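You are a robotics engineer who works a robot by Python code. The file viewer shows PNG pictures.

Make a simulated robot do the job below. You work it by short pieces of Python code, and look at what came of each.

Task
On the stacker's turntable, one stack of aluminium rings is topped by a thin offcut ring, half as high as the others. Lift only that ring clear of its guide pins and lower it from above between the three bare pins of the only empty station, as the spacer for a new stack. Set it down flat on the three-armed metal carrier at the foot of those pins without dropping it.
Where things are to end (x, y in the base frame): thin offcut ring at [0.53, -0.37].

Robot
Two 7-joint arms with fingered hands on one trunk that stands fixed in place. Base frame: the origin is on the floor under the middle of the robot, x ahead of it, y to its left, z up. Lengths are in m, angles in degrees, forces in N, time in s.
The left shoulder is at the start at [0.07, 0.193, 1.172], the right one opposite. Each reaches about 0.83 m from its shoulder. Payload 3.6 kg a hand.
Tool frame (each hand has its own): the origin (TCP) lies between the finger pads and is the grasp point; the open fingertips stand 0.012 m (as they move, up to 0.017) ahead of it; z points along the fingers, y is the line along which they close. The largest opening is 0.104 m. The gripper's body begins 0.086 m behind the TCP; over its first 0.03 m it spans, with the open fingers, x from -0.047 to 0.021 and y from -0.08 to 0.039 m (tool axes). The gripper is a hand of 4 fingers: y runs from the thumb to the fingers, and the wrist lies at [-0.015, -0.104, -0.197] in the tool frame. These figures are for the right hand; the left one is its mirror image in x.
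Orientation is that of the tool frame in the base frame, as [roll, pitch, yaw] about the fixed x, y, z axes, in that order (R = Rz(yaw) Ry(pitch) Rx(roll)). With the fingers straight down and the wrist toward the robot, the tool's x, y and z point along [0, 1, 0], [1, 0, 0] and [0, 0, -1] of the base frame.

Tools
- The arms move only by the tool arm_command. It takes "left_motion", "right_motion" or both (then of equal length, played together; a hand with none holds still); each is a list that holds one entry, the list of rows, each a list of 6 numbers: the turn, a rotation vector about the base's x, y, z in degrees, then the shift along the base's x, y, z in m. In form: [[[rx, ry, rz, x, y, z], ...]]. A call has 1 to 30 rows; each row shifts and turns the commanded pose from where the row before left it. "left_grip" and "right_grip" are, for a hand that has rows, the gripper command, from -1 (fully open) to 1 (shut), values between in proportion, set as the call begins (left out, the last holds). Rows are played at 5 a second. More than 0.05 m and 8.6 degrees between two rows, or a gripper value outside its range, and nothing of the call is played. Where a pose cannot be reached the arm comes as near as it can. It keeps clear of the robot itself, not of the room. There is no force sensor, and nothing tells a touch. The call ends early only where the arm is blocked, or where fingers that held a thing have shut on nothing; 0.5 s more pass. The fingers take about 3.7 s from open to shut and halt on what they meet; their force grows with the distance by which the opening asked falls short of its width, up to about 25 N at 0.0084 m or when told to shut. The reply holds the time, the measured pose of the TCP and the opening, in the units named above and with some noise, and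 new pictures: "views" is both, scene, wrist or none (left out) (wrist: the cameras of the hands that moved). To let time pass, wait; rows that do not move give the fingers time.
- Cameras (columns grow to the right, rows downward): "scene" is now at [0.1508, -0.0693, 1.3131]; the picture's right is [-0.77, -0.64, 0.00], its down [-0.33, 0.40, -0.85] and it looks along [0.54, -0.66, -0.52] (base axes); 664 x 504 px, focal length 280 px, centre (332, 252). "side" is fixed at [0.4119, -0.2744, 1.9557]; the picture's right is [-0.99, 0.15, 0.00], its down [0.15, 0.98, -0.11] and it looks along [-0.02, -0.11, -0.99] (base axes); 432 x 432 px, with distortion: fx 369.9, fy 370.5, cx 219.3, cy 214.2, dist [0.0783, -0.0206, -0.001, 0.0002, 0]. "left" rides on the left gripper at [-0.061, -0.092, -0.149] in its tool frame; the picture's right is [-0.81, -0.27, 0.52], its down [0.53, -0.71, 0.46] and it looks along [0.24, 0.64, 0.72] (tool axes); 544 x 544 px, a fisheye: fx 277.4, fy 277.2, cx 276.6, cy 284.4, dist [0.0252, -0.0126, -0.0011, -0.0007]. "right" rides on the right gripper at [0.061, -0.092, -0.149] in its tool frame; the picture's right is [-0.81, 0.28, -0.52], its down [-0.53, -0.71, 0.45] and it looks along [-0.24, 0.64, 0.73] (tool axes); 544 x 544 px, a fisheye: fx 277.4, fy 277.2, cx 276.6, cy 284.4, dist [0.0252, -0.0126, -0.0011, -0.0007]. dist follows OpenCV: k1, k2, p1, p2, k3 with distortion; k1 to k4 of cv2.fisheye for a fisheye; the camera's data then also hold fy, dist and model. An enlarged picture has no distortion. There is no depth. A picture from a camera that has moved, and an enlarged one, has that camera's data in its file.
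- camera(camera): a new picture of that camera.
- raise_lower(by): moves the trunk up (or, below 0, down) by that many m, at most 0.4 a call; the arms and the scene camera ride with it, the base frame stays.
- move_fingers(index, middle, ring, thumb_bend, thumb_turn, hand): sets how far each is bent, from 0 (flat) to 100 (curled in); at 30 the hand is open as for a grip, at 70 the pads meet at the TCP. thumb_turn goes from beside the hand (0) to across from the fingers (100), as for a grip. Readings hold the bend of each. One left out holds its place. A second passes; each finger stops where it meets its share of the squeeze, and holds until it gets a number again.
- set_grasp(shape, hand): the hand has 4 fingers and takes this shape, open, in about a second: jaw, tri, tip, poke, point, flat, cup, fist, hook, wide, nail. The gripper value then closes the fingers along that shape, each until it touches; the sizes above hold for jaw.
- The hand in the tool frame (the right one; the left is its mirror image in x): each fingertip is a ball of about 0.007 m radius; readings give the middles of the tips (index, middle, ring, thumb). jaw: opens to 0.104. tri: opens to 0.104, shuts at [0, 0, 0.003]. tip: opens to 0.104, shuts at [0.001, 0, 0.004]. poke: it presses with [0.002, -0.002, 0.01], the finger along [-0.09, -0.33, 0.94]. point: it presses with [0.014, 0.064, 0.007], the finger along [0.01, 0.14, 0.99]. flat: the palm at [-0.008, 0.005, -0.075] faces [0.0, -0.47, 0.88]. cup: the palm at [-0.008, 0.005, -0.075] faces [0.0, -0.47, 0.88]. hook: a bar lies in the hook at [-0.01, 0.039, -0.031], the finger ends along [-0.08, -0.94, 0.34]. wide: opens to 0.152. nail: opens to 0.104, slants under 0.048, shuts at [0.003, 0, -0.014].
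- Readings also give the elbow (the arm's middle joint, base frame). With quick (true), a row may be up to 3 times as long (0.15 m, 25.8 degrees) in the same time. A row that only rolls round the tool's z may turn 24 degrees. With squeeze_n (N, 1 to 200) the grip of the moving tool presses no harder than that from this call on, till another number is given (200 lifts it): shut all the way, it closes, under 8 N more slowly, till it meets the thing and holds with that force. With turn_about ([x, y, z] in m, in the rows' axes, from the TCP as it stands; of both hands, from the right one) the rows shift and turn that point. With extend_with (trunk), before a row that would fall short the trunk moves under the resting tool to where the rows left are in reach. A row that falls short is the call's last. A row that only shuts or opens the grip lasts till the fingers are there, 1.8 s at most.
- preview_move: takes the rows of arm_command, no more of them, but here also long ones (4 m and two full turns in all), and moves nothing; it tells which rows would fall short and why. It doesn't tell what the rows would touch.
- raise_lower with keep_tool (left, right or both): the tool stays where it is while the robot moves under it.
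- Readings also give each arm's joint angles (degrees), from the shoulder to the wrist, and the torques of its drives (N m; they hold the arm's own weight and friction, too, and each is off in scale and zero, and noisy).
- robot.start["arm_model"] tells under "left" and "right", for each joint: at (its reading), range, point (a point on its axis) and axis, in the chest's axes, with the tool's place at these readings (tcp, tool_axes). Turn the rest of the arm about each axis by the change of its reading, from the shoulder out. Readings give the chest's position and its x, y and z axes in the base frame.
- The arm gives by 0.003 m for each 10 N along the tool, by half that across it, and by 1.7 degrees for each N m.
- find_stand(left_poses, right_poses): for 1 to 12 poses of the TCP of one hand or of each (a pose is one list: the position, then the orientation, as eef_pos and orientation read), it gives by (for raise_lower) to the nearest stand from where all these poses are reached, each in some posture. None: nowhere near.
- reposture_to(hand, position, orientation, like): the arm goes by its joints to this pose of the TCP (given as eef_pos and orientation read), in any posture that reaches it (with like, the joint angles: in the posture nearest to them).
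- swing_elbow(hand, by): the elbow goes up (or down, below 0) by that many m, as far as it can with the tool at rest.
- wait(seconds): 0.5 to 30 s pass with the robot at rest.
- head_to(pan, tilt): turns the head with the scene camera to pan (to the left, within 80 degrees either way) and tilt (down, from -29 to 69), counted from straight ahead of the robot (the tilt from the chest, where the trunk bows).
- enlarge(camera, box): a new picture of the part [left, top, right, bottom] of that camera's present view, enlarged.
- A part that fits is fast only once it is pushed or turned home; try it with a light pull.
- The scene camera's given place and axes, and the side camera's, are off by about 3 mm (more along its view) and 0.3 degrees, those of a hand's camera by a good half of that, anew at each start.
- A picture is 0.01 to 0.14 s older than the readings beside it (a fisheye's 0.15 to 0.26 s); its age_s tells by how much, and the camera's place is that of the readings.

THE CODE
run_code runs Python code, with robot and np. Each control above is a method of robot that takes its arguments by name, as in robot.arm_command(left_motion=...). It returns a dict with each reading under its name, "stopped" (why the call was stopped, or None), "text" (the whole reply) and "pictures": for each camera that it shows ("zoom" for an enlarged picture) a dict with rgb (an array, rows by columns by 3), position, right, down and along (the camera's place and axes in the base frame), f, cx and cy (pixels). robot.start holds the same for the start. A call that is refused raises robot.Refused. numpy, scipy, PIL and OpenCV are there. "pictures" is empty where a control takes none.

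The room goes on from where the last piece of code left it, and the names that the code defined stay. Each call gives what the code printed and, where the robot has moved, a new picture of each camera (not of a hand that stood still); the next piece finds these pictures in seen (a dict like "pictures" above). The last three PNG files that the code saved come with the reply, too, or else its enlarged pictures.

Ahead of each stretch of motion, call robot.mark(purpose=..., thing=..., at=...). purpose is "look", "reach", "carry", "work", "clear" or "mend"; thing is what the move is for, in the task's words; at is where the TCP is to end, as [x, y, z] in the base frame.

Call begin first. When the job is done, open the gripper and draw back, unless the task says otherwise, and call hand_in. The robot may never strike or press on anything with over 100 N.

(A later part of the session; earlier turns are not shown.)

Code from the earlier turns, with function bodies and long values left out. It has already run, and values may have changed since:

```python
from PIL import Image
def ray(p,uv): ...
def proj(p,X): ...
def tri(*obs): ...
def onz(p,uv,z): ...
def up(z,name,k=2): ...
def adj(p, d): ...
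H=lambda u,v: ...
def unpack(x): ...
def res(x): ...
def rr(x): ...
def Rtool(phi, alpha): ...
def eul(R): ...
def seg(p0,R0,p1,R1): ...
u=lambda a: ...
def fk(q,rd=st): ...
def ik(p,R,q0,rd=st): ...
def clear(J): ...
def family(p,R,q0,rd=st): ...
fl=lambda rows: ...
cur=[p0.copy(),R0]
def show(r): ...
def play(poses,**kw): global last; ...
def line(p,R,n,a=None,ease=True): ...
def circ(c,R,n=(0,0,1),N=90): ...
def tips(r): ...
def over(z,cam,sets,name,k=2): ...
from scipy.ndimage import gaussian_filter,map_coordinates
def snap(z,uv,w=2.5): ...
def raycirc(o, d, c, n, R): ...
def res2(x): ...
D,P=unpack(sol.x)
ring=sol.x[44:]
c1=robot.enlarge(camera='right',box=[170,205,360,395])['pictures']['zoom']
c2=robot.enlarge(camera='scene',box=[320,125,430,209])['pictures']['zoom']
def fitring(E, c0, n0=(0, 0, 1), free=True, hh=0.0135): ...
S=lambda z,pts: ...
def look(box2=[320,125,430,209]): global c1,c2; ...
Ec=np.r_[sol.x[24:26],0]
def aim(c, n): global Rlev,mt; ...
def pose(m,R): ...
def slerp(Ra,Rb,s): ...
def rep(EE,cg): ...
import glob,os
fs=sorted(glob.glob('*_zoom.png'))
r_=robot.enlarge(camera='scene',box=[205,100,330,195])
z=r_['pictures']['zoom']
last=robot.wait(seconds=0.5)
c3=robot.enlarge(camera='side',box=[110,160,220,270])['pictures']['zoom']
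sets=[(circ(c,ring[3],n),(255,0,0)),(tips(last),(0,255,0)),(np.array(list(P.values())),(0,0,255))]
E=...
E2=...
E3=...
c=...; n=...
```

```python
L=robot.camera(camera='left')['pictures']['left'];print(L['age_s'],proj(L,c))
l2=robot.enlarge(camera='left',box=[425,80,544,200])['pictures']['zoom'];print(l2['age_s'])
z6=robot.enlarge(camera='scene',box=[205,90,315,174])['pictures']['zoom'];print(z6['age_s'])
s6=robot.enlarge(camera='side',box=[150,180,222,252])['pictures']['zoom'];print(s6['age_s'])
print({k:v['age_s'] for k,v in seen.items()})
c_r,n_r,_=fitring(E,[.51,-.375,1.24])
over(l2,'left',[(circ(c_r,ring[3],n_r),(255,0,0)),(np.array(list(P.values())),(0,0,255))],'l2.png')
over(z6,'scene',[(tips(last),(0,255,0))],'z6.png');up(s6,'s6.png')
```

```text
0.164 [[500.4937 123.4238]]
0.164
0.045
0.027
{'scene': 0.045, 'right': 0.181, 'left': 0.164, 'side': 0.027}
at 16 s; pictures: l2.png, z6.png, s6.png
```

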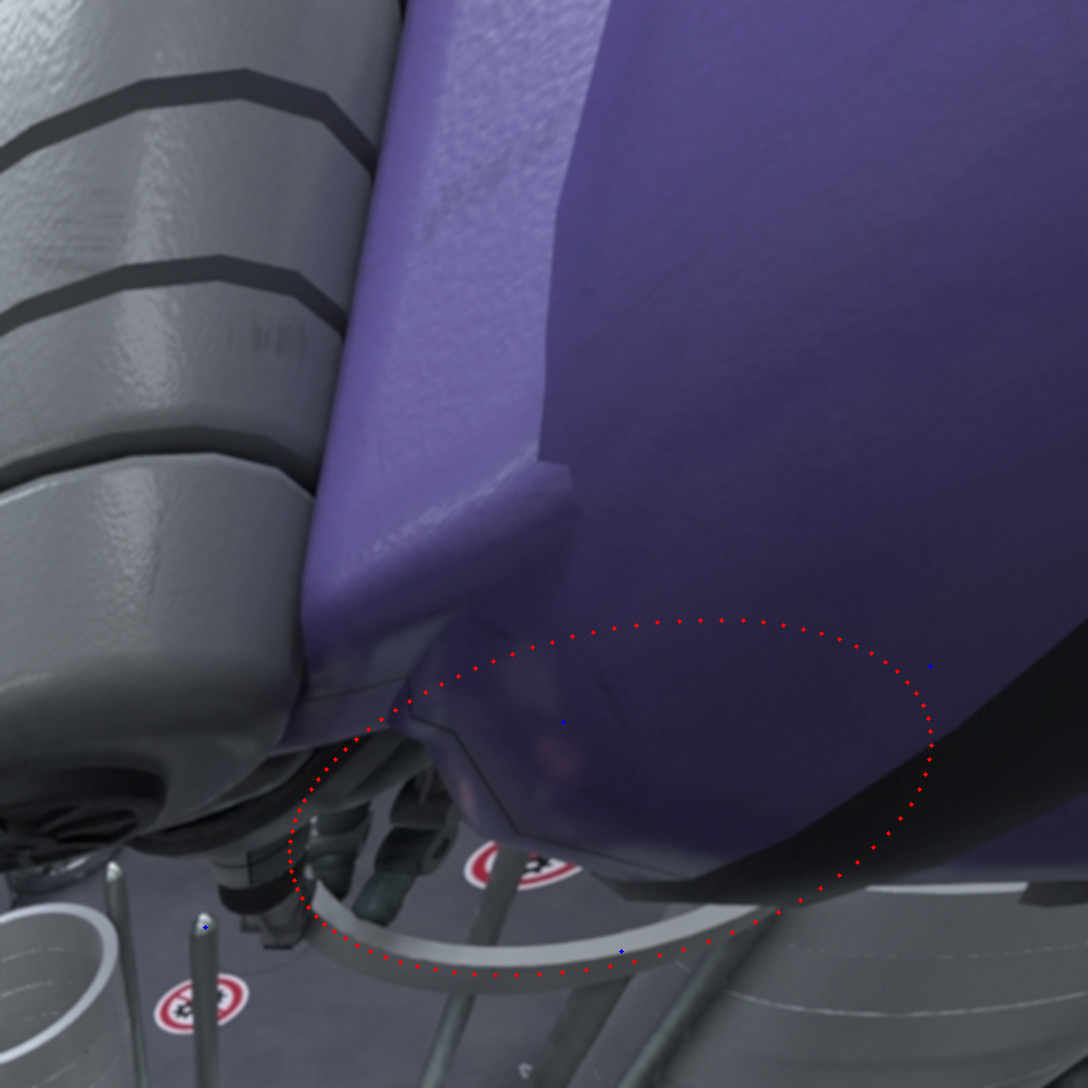

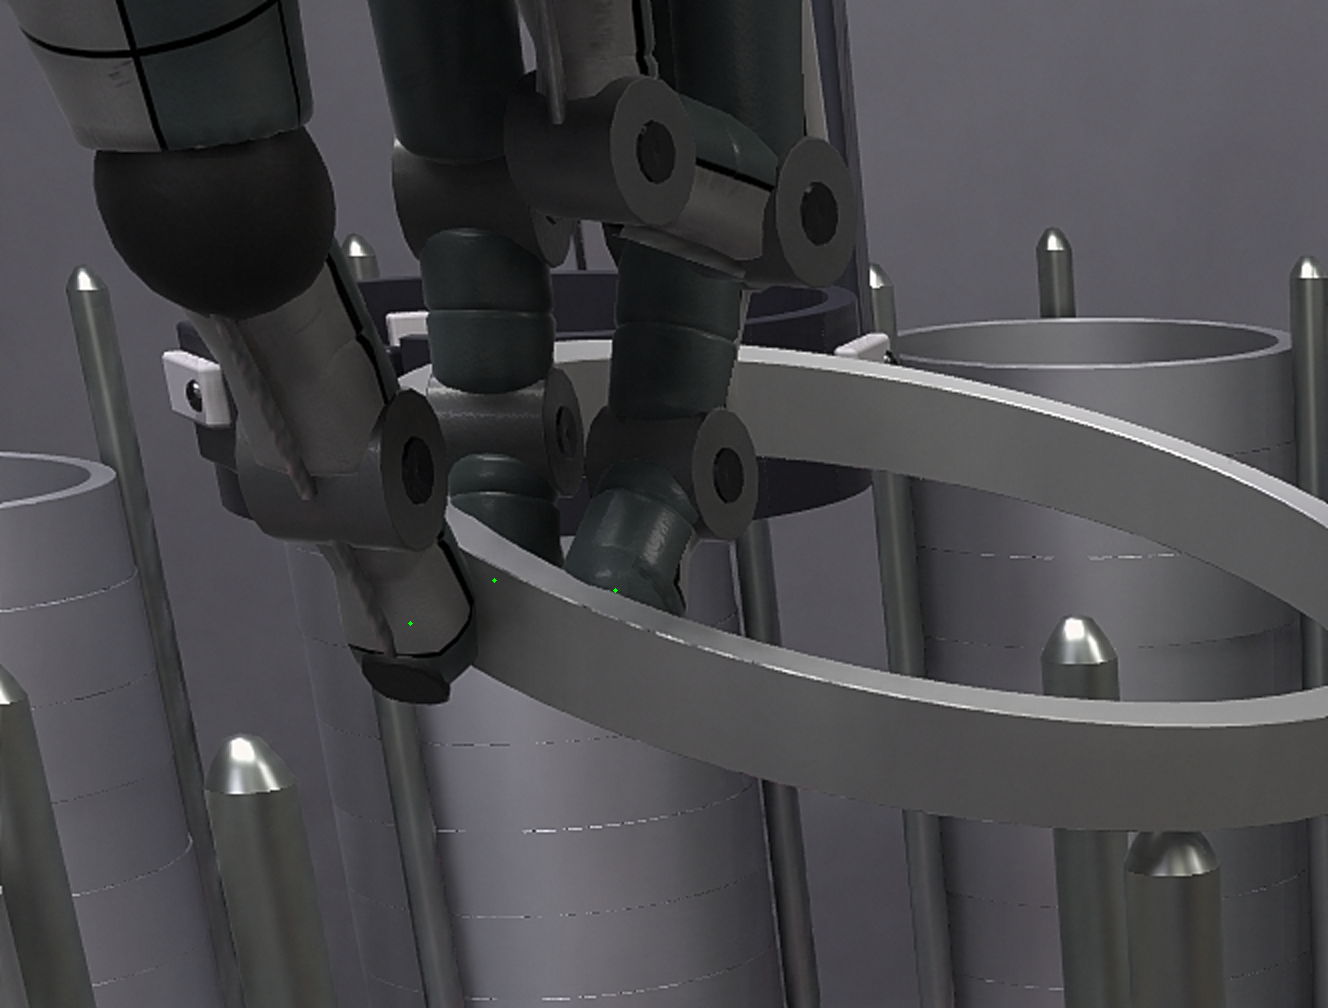

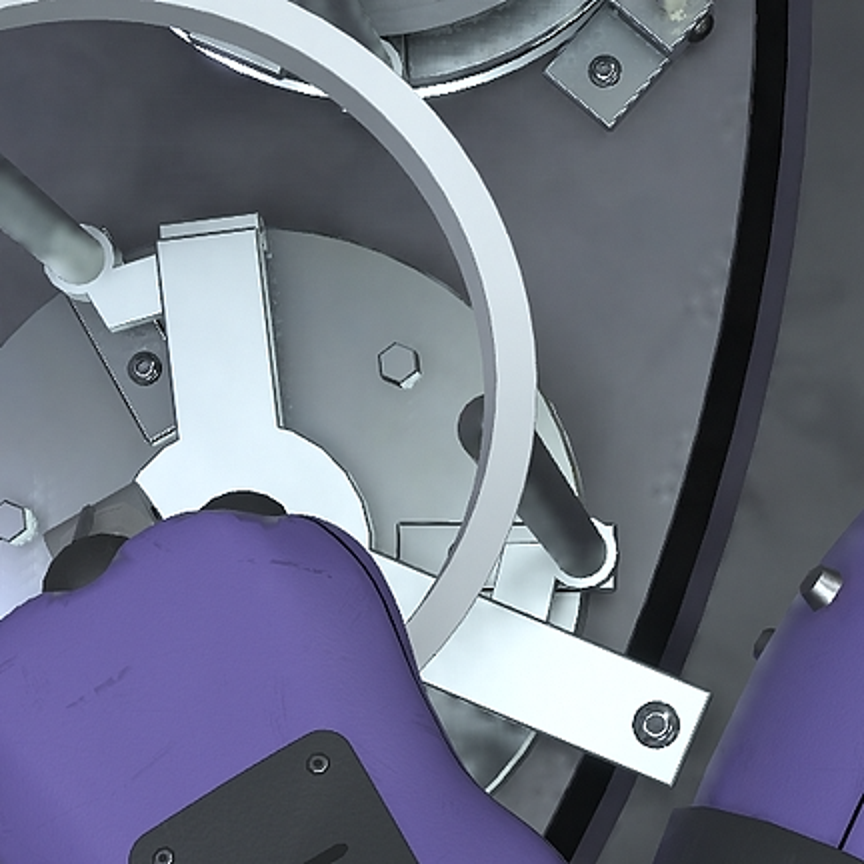

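```python
robot.mark(purpose='mend',thing='thin offcut ring',at=[float(v) for v in cur[0]])
r=play([tuple(cur)],squeeze_n=15);show(r)
def look3(sb=[185,95,345,216],tb=[100,160,210,270]):
    global c3
    look(sb)
    c3=robot.enlarge(camera='side',box=tb)['pictures']['zoom']
    sets=[(circ(c,ring[3],n),(255,0,0)),(tips(last),(0,255,0)),(np.array(list(P.values())),(0,0,255))]
    over(c1,'right',sets,'c1.png');over(c2,'scene',sets,'c2.png');over(c3,'side',sets,'c3.png');print([z['age_s'] for z in (c1,c2,c3)])
look3()
```

```text
stopped None
t 16.4
right_eef_pos [0.5138, -0.3143, 1.2401]
right_orientation [168.0, -0.9, 23.2]
right_finger_gap 0.002
right_bend [71.0, 68.0, 100.0, 67.0, 100.0]
right_fingertips [[0.0082, 0.0033, 0.0032], [-0.0087, 0.008, 0.0047], [-0.0252, -0.004, -0.0657], [-0.0104, -0.009, 0.0015]]
right_joint angles [166.6, 43.4, -112.5, 96.9, -103.5, 115.0, -78.7]
right_joint torques [12.62, -4.31, 6.21, -2.97, -0.91, 0.21, 0.08]
right_elbow [0.2401, -0.3844, 1.3513]
chest position [0.0515, 0.0002, 1.1805]
[0.184, 0.049, 0.03]
at 16 s; pictures: scene, side, c1.png, c2.png, c3.png
```

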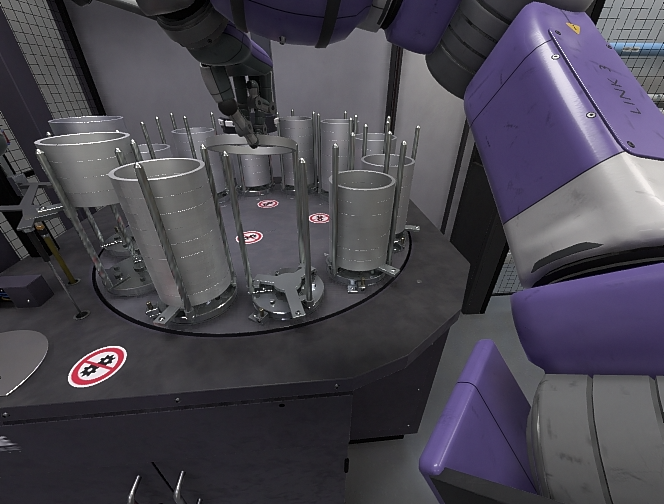

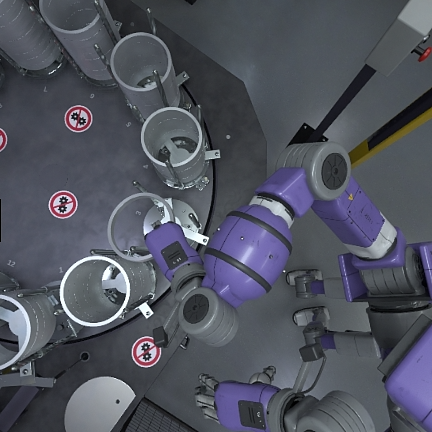

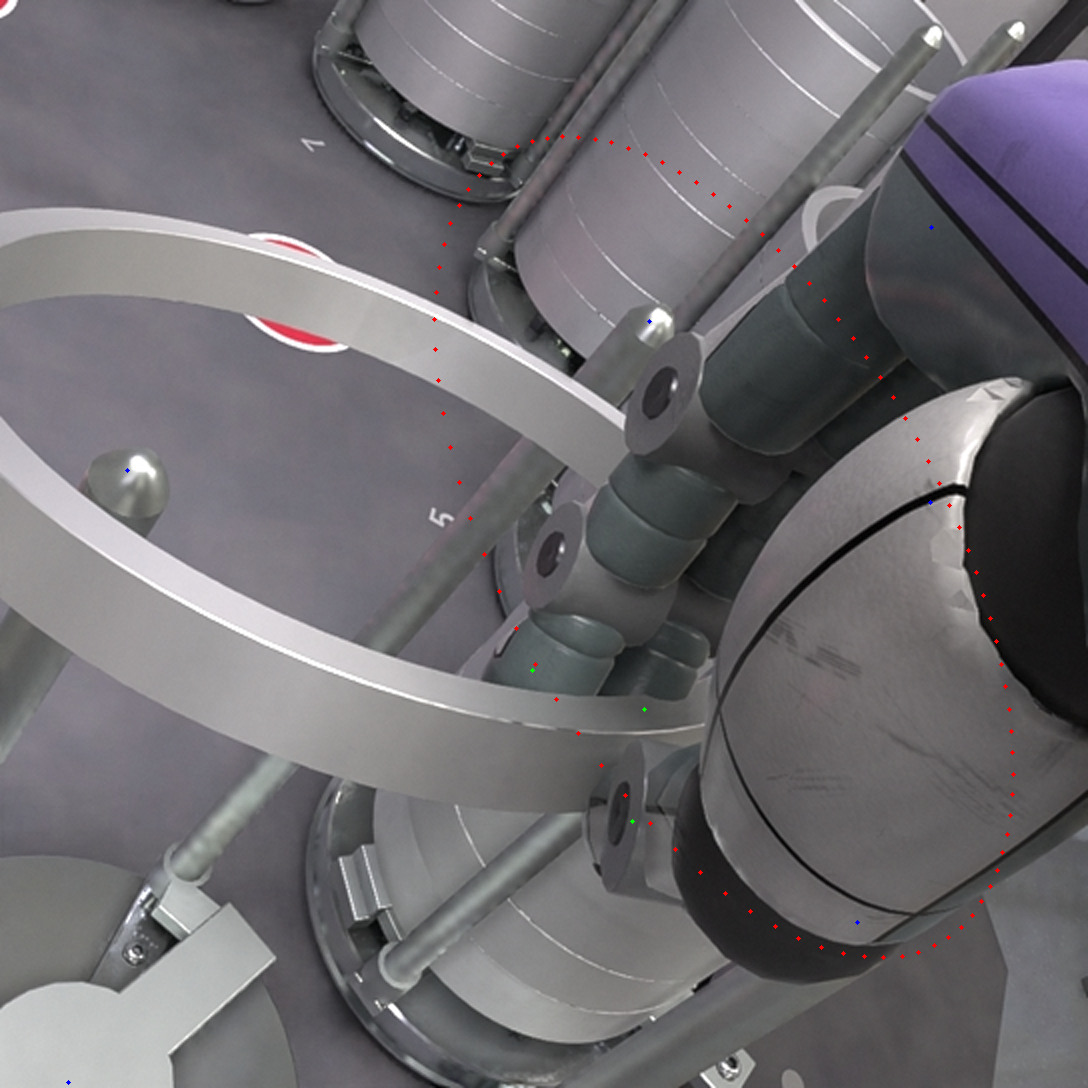

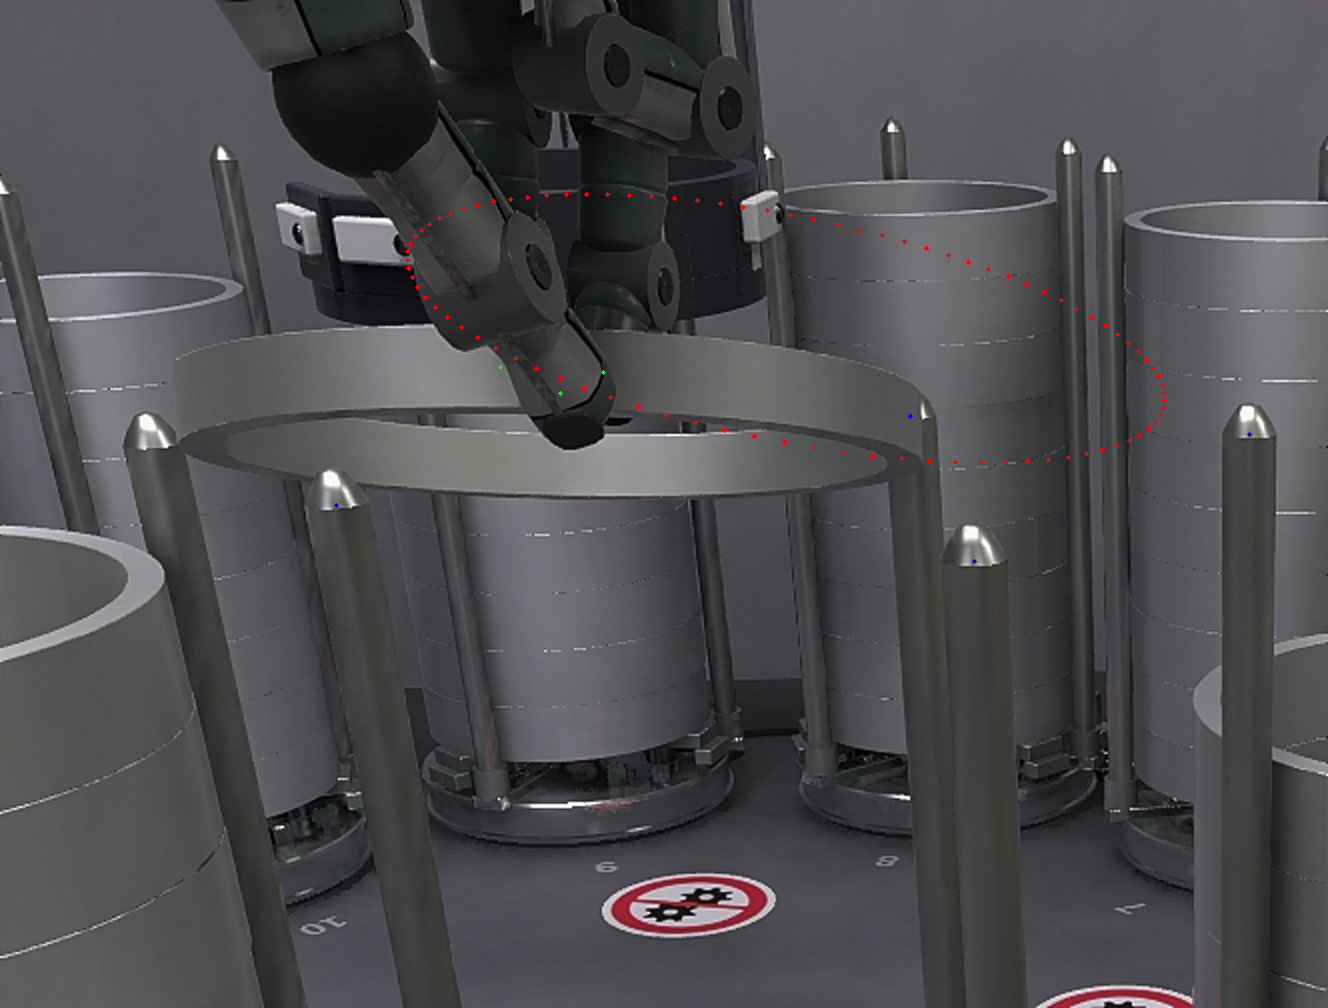

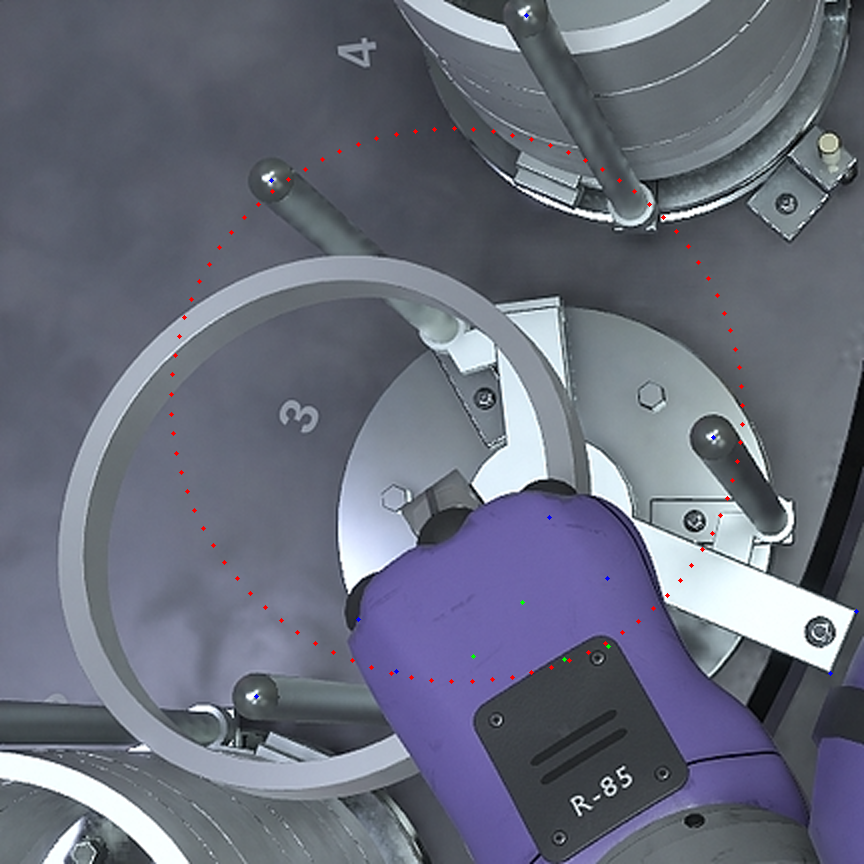

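```python
E=[('right',c1,0,S(c1,[(80,208),(200,222),(400,287),(500,337),(600,398),(50,507),(150,573),(300,658),(450,713),(600,734)])),('right',c1,1,S(c1,[(80,228),(200,241),(400,304),(500,353),(50,469),(200,566),(320,629),(430,670),(560,693)]))]
E2=[('scene',c2,2,S(c2,[(300,487),(540,494),(750,492),(860,485),(380,409),(700,416),(820,431),(250,420)])),('scene',c2,0,S(c2,[(250,334),(400,325),(720,338),(830,357)])),('scene',c2,3,S(c2,[(221,446),(887,463)]))]
E3=[('side',c3,0,S(c3,[(58,560),(300,259),(480,295),(545,358),(100,393),(200,298),(90,680),(330,799)])),('side',c3,1,S(c3,[(83,560),(350,281),(130,393),(220,314),(110,665)]))]
for EE in (E,E2,E3,E2+E3):
    c,n,e=fitring(EE,[.565,-.345,1.226],n0=(.28,-.16,1));print(c,n,np.degrees(np.arccos(n[2])).round(1),abs(e).max())
    T=tips(last)-c;print('  depth',T@n,'radius',np.linalg.norm(T-np.outer(T@n,n),axis=1))
    T=np.array([P[k]+[0,0,.008] for k in ('EA','EB','EC')])-c;print('  pins depth',T@n,'radius',np.linalg.norm(T-np.outer(T@n,n),axis=1))
print(tips(last))
```

```text
[ 0.5651 -0.3448  1.2213] [ 0.2627 -0.2373  0.9353] 20.7 1.6
  depth [-0.0028 -0.0044  0.0463 -0.0106] radius [0.0543 0.0608 0.1124 0.0735]
  pins depth [ 0.0172 -0.0302 -0.0088] radius [0.1012 0.1037 0.0353]
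[ 0.5664 -0.3576  1.224 ] [ 0.2028 -0.2337  0.9509] 18.0 8.9
  depth [-0.0058 -0.0066  0.0468 -0.0123] radius [0.0624 0.0663 0.1161 0.0807]
  pins depth [ 0.011  -0.0299 -0.0157] radius [0.0895 0.104  0.0448]
[ 0.5579 -0.354   1.2276] [ 0.1381 -0.1709  0.9756] 12.7 12.3
  depth [-0.0016 -0.0023  0.0556 -0.0065] radius [0.0537 0.0569 0.1017 0.0719]
  pins depth [ 0.0037 -0.0252 -0.0161] radius [0.0941 0.0971 0.0465]
[ 0.5603 -0.3564  1.2249] [ 0.1944 -0.2362  0.9521] 17.8 16.8
  depth [-0.0049 -0.0056  0.0481 -0.0112] radius [0.0573 0.0604 0.11   0.075 ]
  pins depth [ 0.0119 -0.0284 -0.0154] radius [0.0907 0.0982 0.0468]
[[ 0.5229 -0.3146  1.2378]
 [ 0.5093 -0.3258  1.237 ]
 [ 0.4828 -0.3085  1.3031]
 [ 0.5009 -0.3106  1.2366]]
at 16 s; pictures: none, as the robot has not moved
```

```python
last=robot.wait(seconds=0.5);show(last)
c=np.r_[Ec[:2],1.228];n=np.array([.08,-.22,.97])
look3()
```

```text
stopped None
t 16.9
right_eef_pos [0.5138, -0.3143, 1.2401]
right_orientation [168.0, -0.9, 23.1]
right_finger_gap 0.0022
right_bend [70.0, 70.0, 100.0, 67.0, 100.0]
right_fingertips [[0.0089, 0.0061, 0.0042], [-0.0078, 0.0078, 0.0037], [-0.0252, -0.004, -0.0657], [-0.0061, -0.0097, 0.0023]]
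right_joint angles [166.6, 43.3, -112.5, 96.9, -103.5, 115.1, -78.7]
right_joint torques [12.5, -3.9, 6.17, -2.9, -0.91, 0.15, 0.06]
right_elbow [0.2401, -0.3844, 1.3513]
chest position [0.0514, 0.0002, 1.1805]
[0.197, 0.028, 0.043]
at 17 s; pictures: scene, side, c1.png, c2.png, c3.png
```

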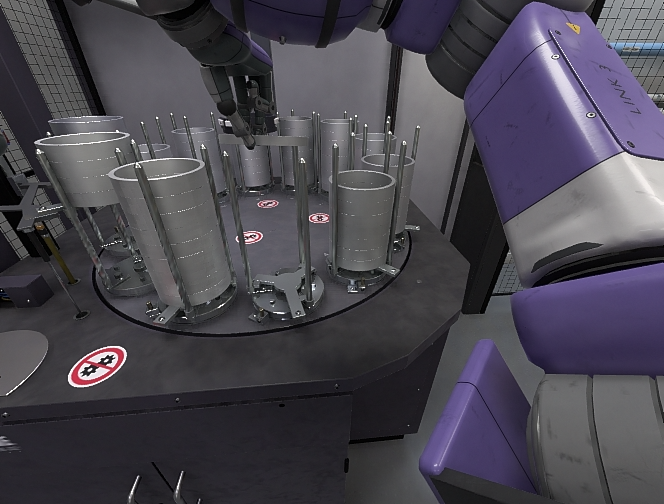

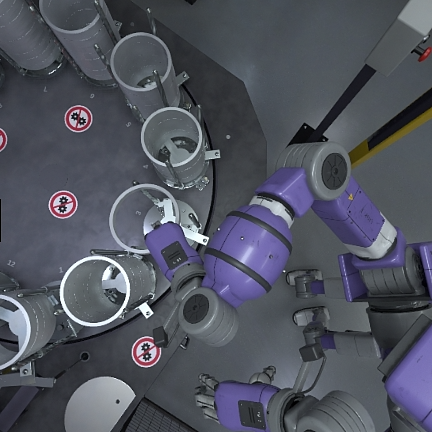

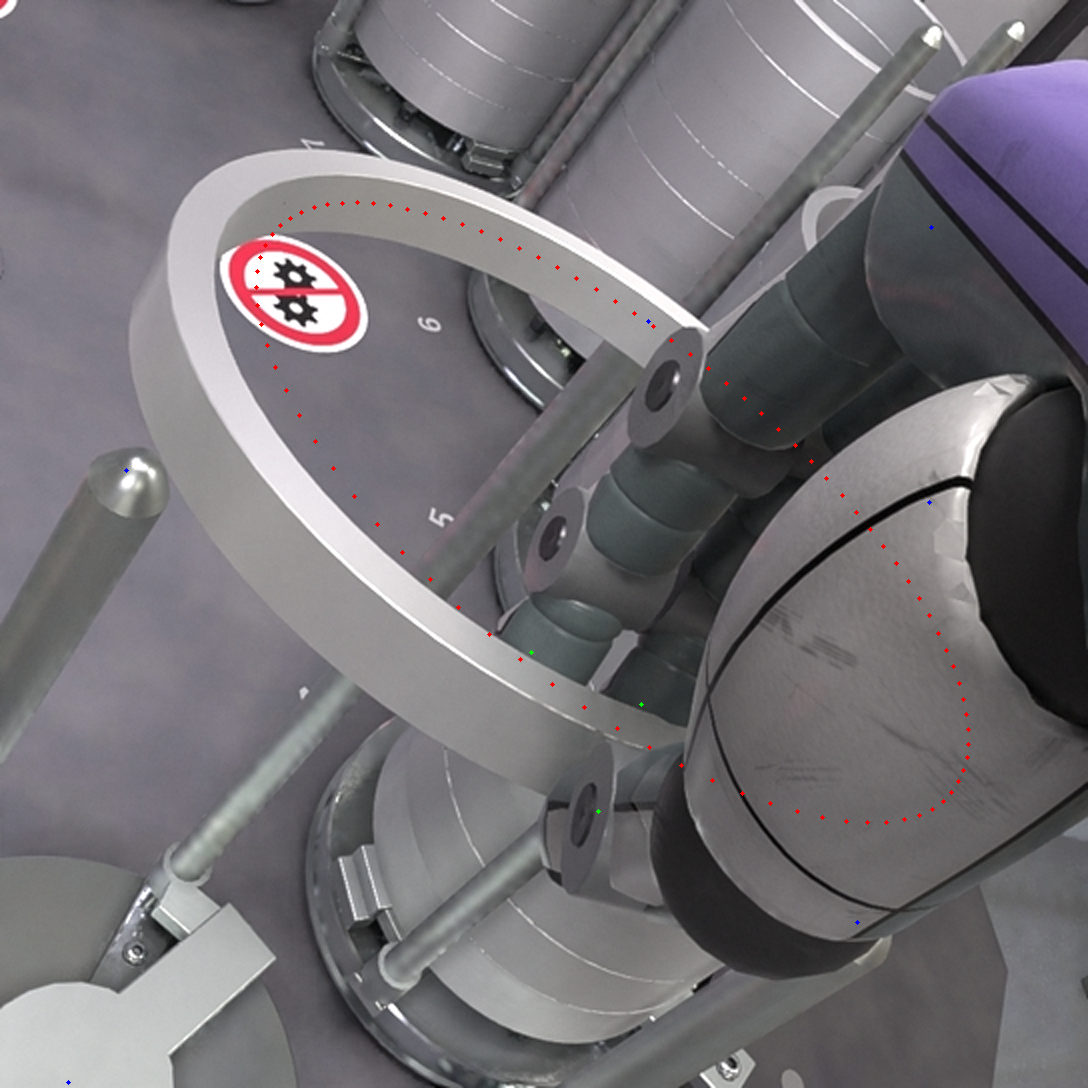

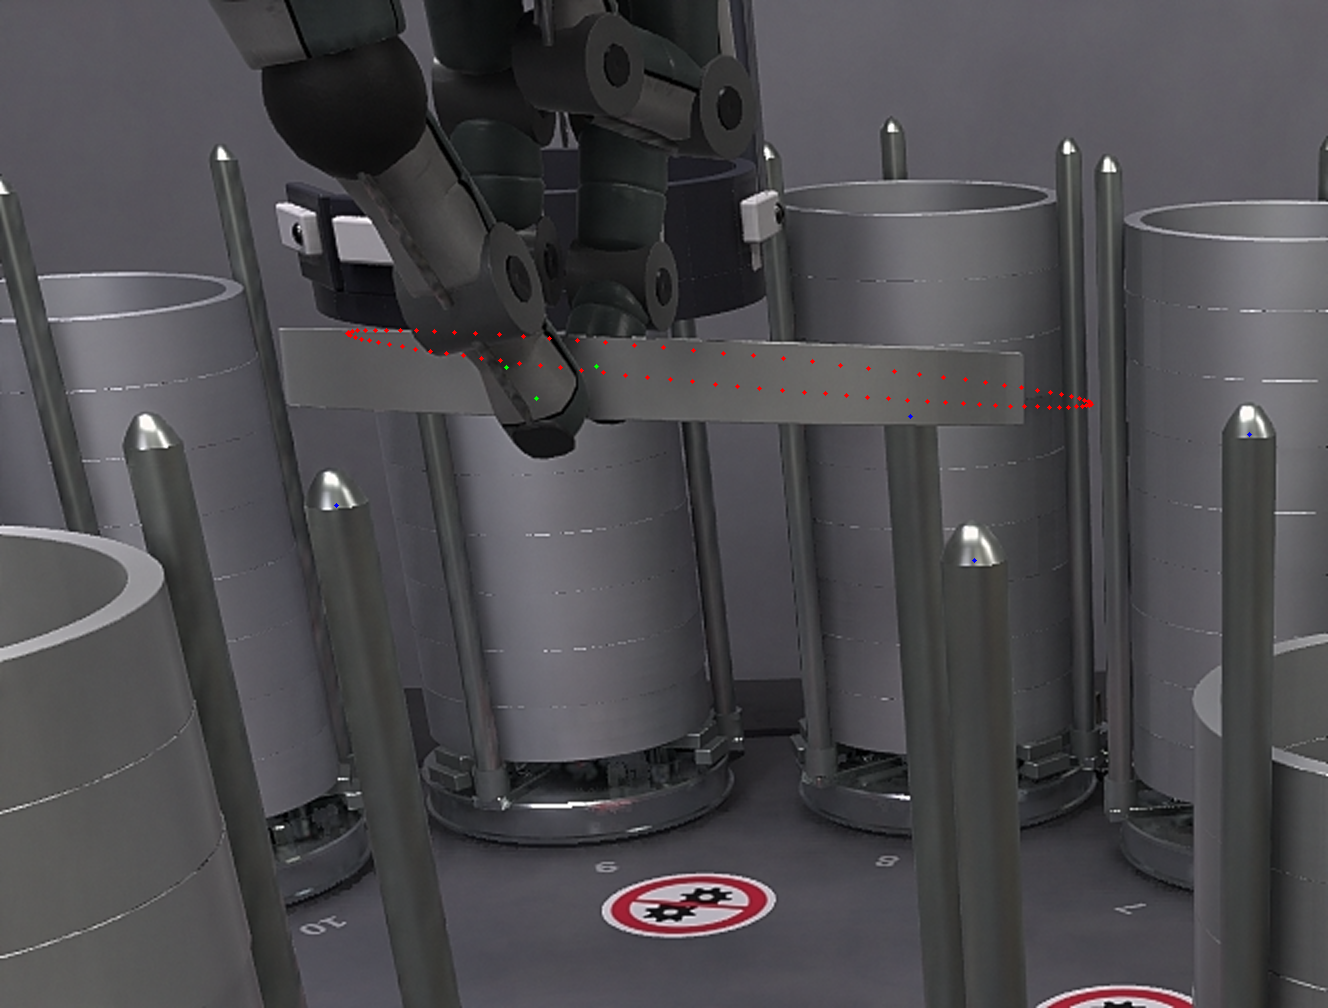

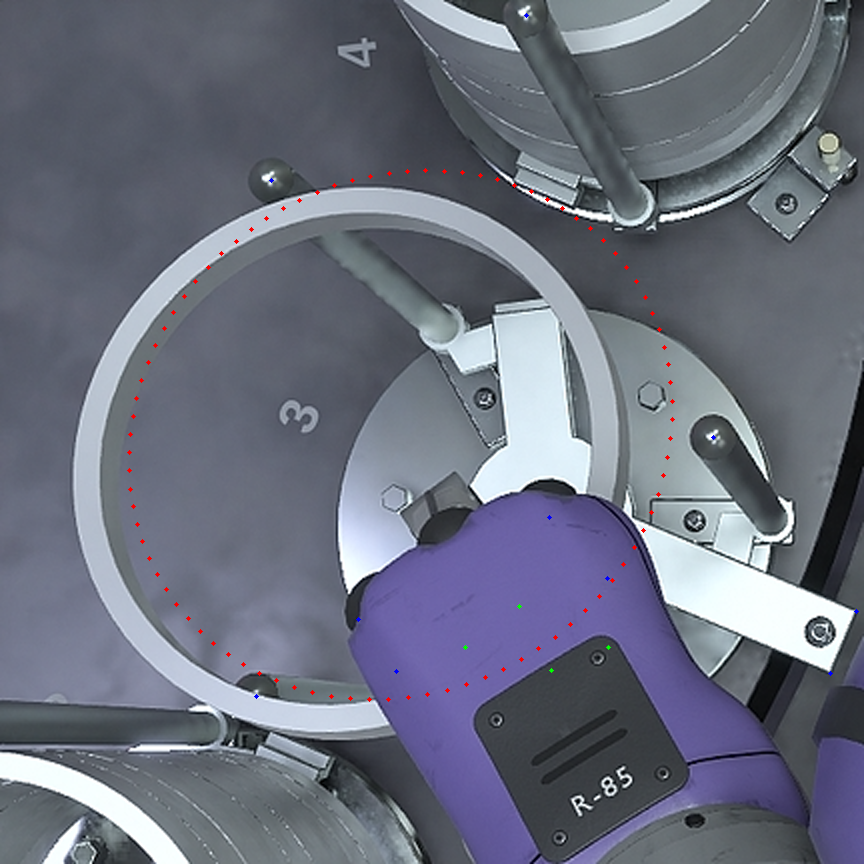

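```python
E=[('right',c1,0,S(c1,[(320,149),(420,166),(560,231),(650,289),(210,178),(167,270),(200,400),(280,520),(400,630),(520,700)])),('right',c1,1,S(c1,[(330,176),(420,190),(560,251),(250,199),(216,300),(250,405),(320,503),(400,570)]))]
E2=[('scene',c2,0,S(c2,[(320,328),(370,328),(720,339),(850,345),(980,351)])),('scene',c2,2,S(c2,[(350,408),(470,414),(730,422),(850,424),(980,425)]))]
E3=[('side',c3,0,S(c3,[(72,470),(360,186),(480,218),(570,303),(617,470),(120,318),(200,235),(110,620),(170,687),(340,732)])),('side',c3,1,S(c3,[(99,470),(360,213),(150,322),(230,248),(130,602),(200,673),(589,450)]))]
def rep2(EE,c0,n0):
    c,n,e=fitring(EE,c0,n0=n0);print('top',c,'mid',c-n*.00675,n,np.degrees(np.arccos(n[2])).round(1),e)
    T=tips(last)-c;print('  depth',T@n,'radius',np.linalg.norm(T-np.outer(T@n,n),axis=1))
    T=np.array([P[k]+[0,0,.008] for k in ('EA','EB','EC')])-c;print('  pins depth',T@n,'radius',np.linalg.norm(T-np.outer(T@n,n),axis=1))
    return c,n
for EE in (E,E3,E2+E3):c,n=rep2(EE,[.548,-.368,1.233],(.1,-.15,1))
print(tips(last))
```

```text
top [ 0.5458 -0.3665  1.2328] mid [ 0.5452 -0.3655  1.2261] [ 0.0868 -0.1447  0.9857] 9.7 [ 0.2  0.4  0.3  0.3  0.3 -1.7  2.7  5.3  1.2 -4.6 -0.1 -0.6 -2.1  0.6 -1.  -0.9  1.6 -4.3 -0.   0. ]
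  depth [-0.0044 -0.004   0.0555 -0.0091] radius [0.0537 0.0549 0.096  0.0707]
  pins depth [-0.0051 -0.0264 -0.0225] radius [0.0844 0.085  0.0633]
top [ 0.5492 -0.3696  1.2319] mid [ 0.5486 -0.3687  1.2252] [ 0.0886 -0.1438  0.9856] 9.7 [ 0.1 -0.1  0.6 -7.8  0.6 -0.4  0.  -0.3 -0.2 -0.5 -0.   0.1 -0.2  0.5  0.6  0.5  0.2 -0.   0. ]
  depth [-0.0043 -0.0039  0.0555 -0.0089] radius [0.0581 0.0595 0.1007 0.0752]
  pins depth [-0.005  -0.0264 -0.0222] radius [0.0806 0.0885 0.0638]
top [ 0.5491 -0.3696  1.2327] mid [ 0.5484 -0.3686  1.226 ] [ 0.0934 -0.1493  0.9844] 10.1 [ 0.7  1.5 -1.6 -1.9 -0.5 -0.9 -0.  -1.4 -1.   0.5  0.2 -0.4  0.1 -8.1  1.1 -0.   0.3 -0.5 -0.4 -0.2  0.  -0.1  0.   0.6  0.3  0.3  0.6 -0.  -0. ]
  depth [-0.0054 -0.0051  0.054  -0.0102] radius [0.0578 0.0593 0.1009 0.075 ]
  pins depth [-0.0052 -0.0276 -0.0231] radius [0.0808 0.0881 0.0638]
[[ 0.5247 -0.3171  1.2374]
 [ 0.51   -0.3251  1.238 ]
 [ 0.4828 -0.3084  1.3031]
 [ 0.5047 -0.3084  1.2357]]
at 17 s; pictures: none, as the robot has not moved
```

```python
d=np.array([-.0128,-.0058,-.007])
robot.mark(purpose='carry',thing='thin offcut ring',at=[float(v) for v in cur[0]+d])
r=play([(cur[0]+d*[.55,.55,.3],cur[1]),(cur[0]+d,cur[1])]);show(r);print(cur[0])
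c=c+d
look3()
```

```text
stopped None
t 17.8
right_eef_pos [0.501, -0.3199, 1.2336]
right_orientation [167.9, -1.0, 23.1]
right_finger_gap 0.0023
right_bend [67.0, 71.0, 100.0, 67.0, 100.0]
right_fingertips [[0.0103, 0.0091, 0.0047], [-0.0124, 0.0015, 0.0033], [-0.0252, -0.004, -0.0657], [0.0037, -0.0127, 0.0026]]
right_joint angles [168.4, 45.6, -114.2, 100.8, -102.7, 114.9, -77.1]
right_joint torques [11.82, -4.74, 5.88, -3.05, -0.81, 0.1, 0.1]
right_elbow [0.2275, -0.3971, 1.3448]
chest position [0.0514, 0.0003, 1.1806]
[ 0.5007 -0.3189  1.233 ]
[0.201, 0.032, 0.047]
at 18 s; pictures: scene, right, side, c1.png, c2.png, c3.png
```

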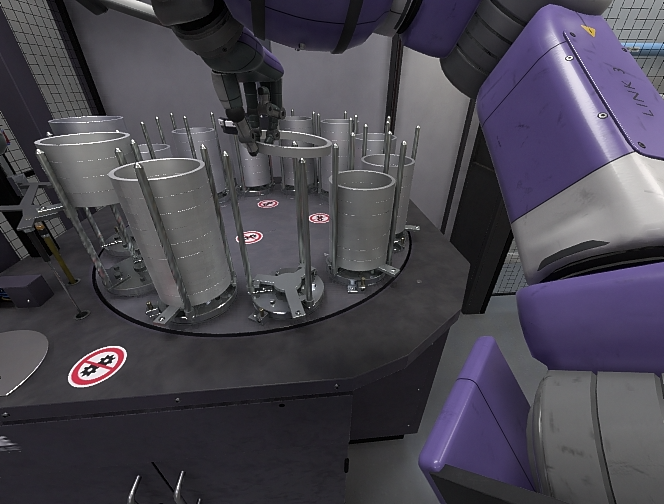

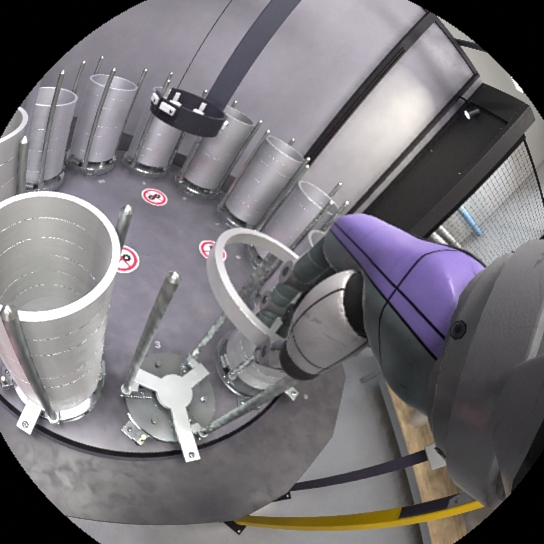

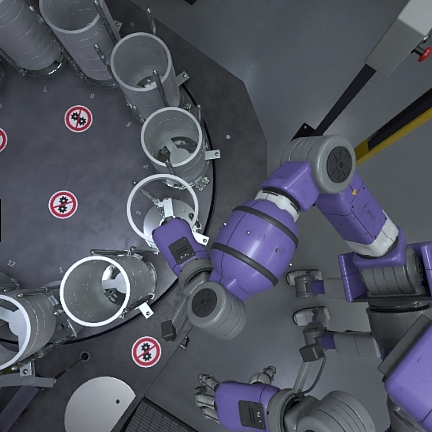

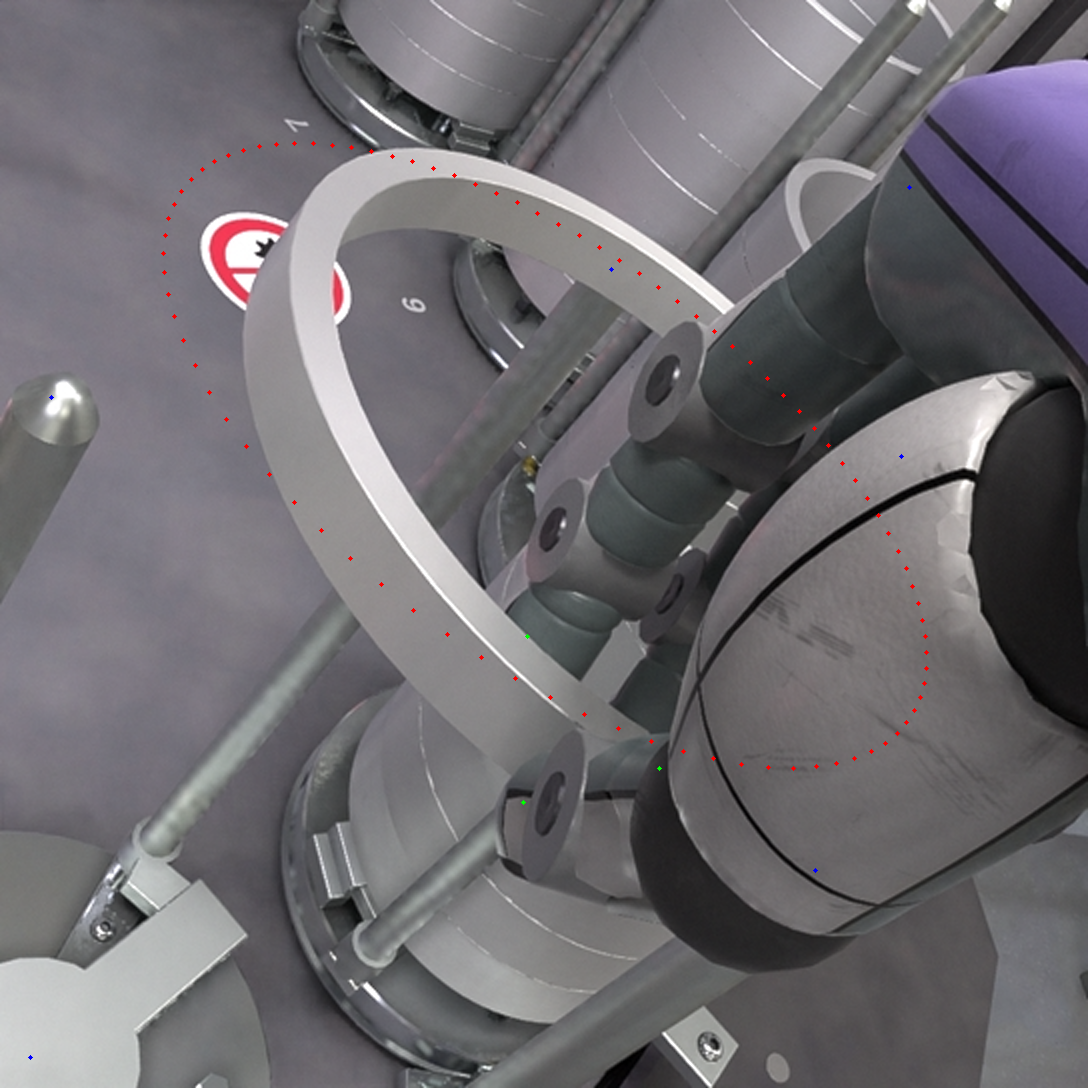

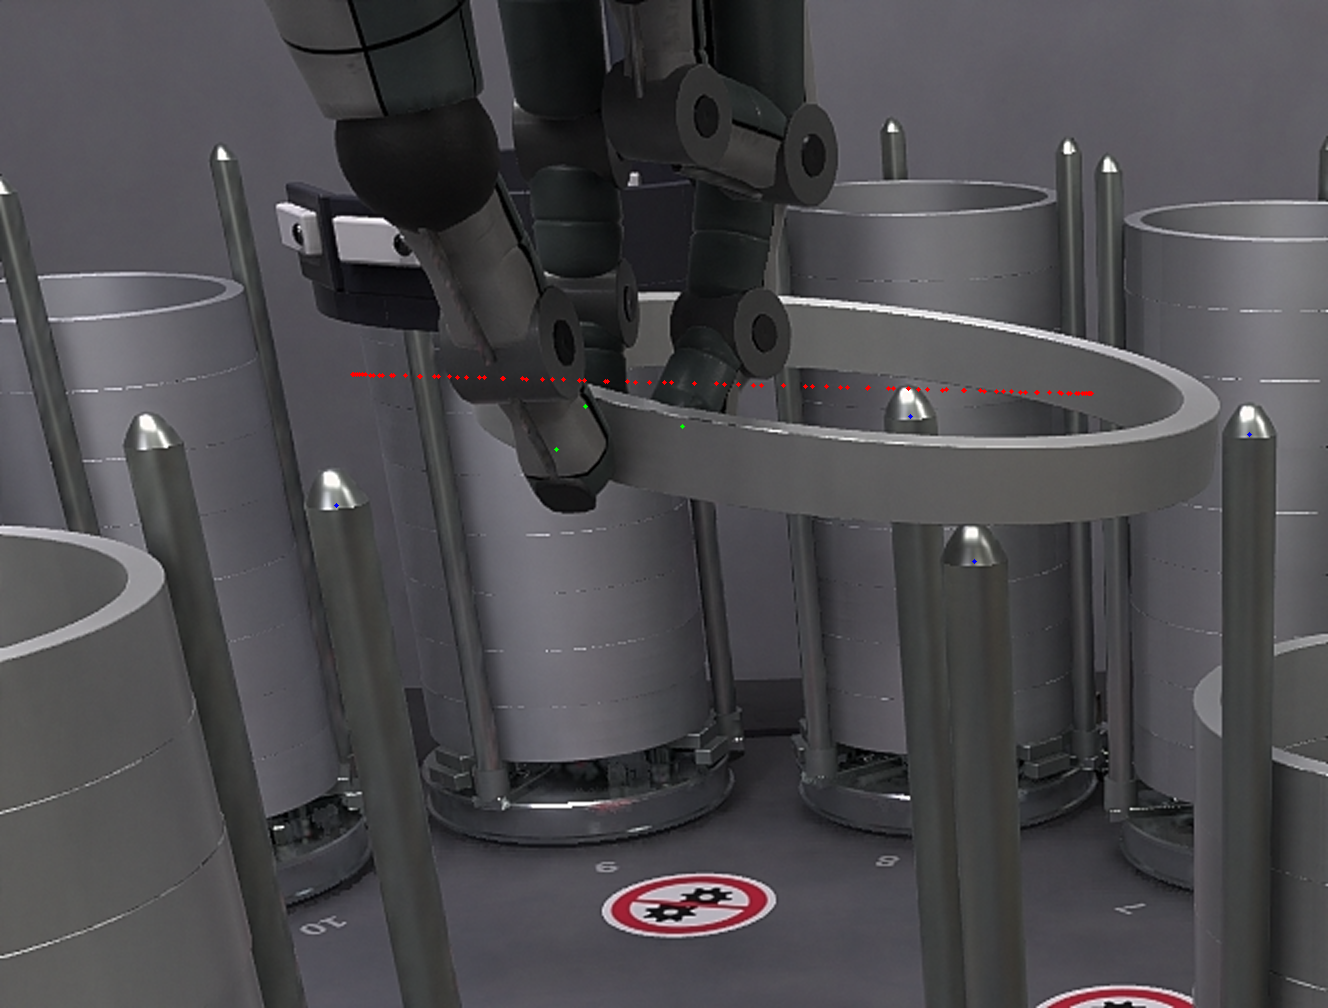

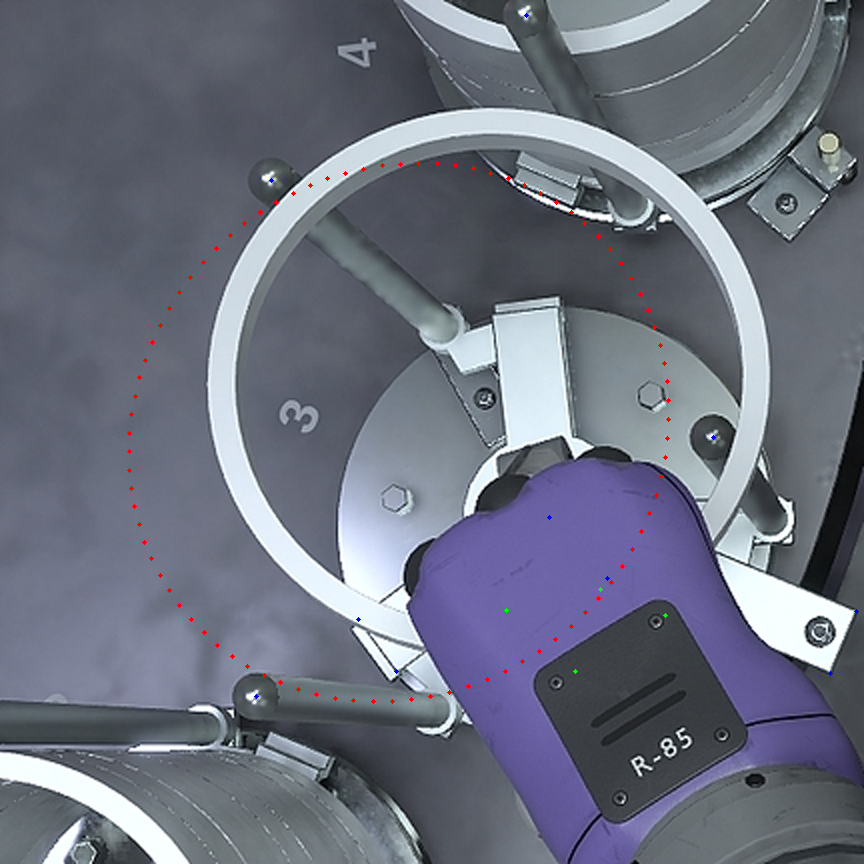

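```python
def dense(z,cam,c,n,kinds=(0,1),w=2.5,thr=4):
    g=z['rgb'].mean(2);gx=gaussian_filter(g,.8,order=(0,1));gy=gaussian_filter(g,.8,order=(1,0));out=[]
    G=lambda a,q:map_coordinates(a,[q[:,1]-.5,q[:,0]-.5],order=1)
    q=adj(z,D[cam]);mid=proj(q,circ(c,.0663,n,180))
    for k in kinds:
        U=proj(q,circ(c,ring[3+k],n,180));T=np.roll(U,-1,0)-np.roll(U,1,0);pts=[]
        for uu,tt,mm in zip(U,T,mid):
            if not(5<uu[0]<g.shape[1]-5 and 5<uu[1]<g.shape[0]-5):continue
            tt=tt/np.linalg.norm(tt);nn=np.array([-tt[1],tt[0]]);nn*=np.sign(nn@(mm-uu))
            t=np.arange(-w,w,.1);Q=uu+np.outer(t,nn);a,b=G(gx,Q),G(gy,Q);m=a*nn[0]+b*nn[1];i=np.argmax(m)
            if 1<i<len(t)-2 and m[i]>thr and abs(a[i]*tt[0]+b[i]*tt[1])<.2*m[i]:
                ww=np.clip(m-.6*m[i],0,None)*(abs(t-t[i])<1.5);pts.append((Q*ww[:,None]).sum(0)/ww.sum())
        out.append((cam,z,k,pts))
    return out
def rep3(EE,c0,n0):
    c,n,e=fitring(EE,c0,n0=n0)
    for it in range(2):
        DD=sum([dense(z,cam,c,n) for cam,z,k,_ in EE if k==0],[]);c,n,e=fitring(DD,c,n0=n)
    print('top',c,'mid',c-n*.00675,n,np.degrees(np.arccos(n[2])).round(1),len(e),np.median(abs(e)))
    T=tips(last)-c;print('  depth',T@n,'radius',np.linalg.norm(T-np.outer(T@n,n),axis=1),'in tool',cur[1].inv().apply(c-last['right_eef_pos']))
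    T=np.array([P[k]+[0,0,.008] for k in ('EA','EB','EC')])-c;print('  pins depth',T@n,'radius',np.linalg.norm(T-np.outer(T@n,n),axis=1))
    return c,n
E=[('right',c1,0,S(c1,[(410,148),(500,162),(600,208),(680,260),(330,174),(290,280),(315,410),(380,535),(470,640),(550,703)])),('right',c1,1,S(c1,[(420,177),(500,188),(600,229),(360,208),(332,290),(360,410),(420,515),(480,587)]))]
E2=[('scene',c2,0,S(c2,[(800,296),(920,310),(1100,346),(1221,405),(1150,436),(1000,447),(850,441),(700,424)])),('scene',c2,1,S(c2,[(800,304),(920,318),(1100,356),(1183,402),(1120,428),(1000,436),(850,429)]))]
E3=[('side',c3,0,S(c3,[(207,380),(490,107),(620,138),(720,225),(771,390),(750,495),(250,236),(380,129),(240,515),(340,620)])),('side',c3,1,S(c3,[(236,380),(490,135),(280,243),(380,159),(742,380),(700,246),(270,510),(340,587)]))]
for EE in (E,E2,E3):c,n=rep3(EE,[.513,-.383,1.23],(-.05,-.08,1))
print(tips(last))
```

```text
top [ 0.521  -0.3802  1.2293] mid [ 0.5211 -0.3794  1.2226] [-0.0218 -0.1299  0.9913] 7.6 178 0.5
  depth [-0.0052 -0.0051  0.0592 -0.0098] radius [0.0555 0.0614 0.0896 0.0751] in tool [-0.0053  0.0611  0.0173]
  pins depth [-0.0071 -0.0158 -0.0248] radius [0.0802 0.0644 0.0889]
top [ 0.5091 -0.383   1.2316] mid [ 0.5097 -0.3825  1.2249] [-0.0814 -0.0762  0.9938] 6.4 235 0.5
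  depth [-0.0053 -0.0039  0.0625 -0.0081] radius [0.0581 0.0592 0.0814 0.0757] in tool [-0.0172  0.0596  0.0145]
  pins depth [-0.0167 -0.0146 -0.0285] radius [0.084 0.055 0.099]
top [ 0.5102 -0.3837  1.2315] mid [ 0.5107 -0.3831  1.2248] [-0.0787 -0.0793  0.9937] 6.4 292 0.4
  depth [-0.0054 -0.004   0.0623 -0.0083] radius [0.0586 0.0601 0.0827 0.0765] in tool [-0.0165  0.0605  0.0148]
  pins depth [-0.0163 -0.0148 -0.0285] radius [0.0829 0.0562 0.0986]
[[ 0.5144 -0.3249  1.2311]
 [ 0.4905 -0.3267  1.2305]
 [ 0.4699 -0.314   1.2966]
 [ 0.4998 -0.3075  1.2285]]
at 18 s; pictures: none, as the robot has not moved
```

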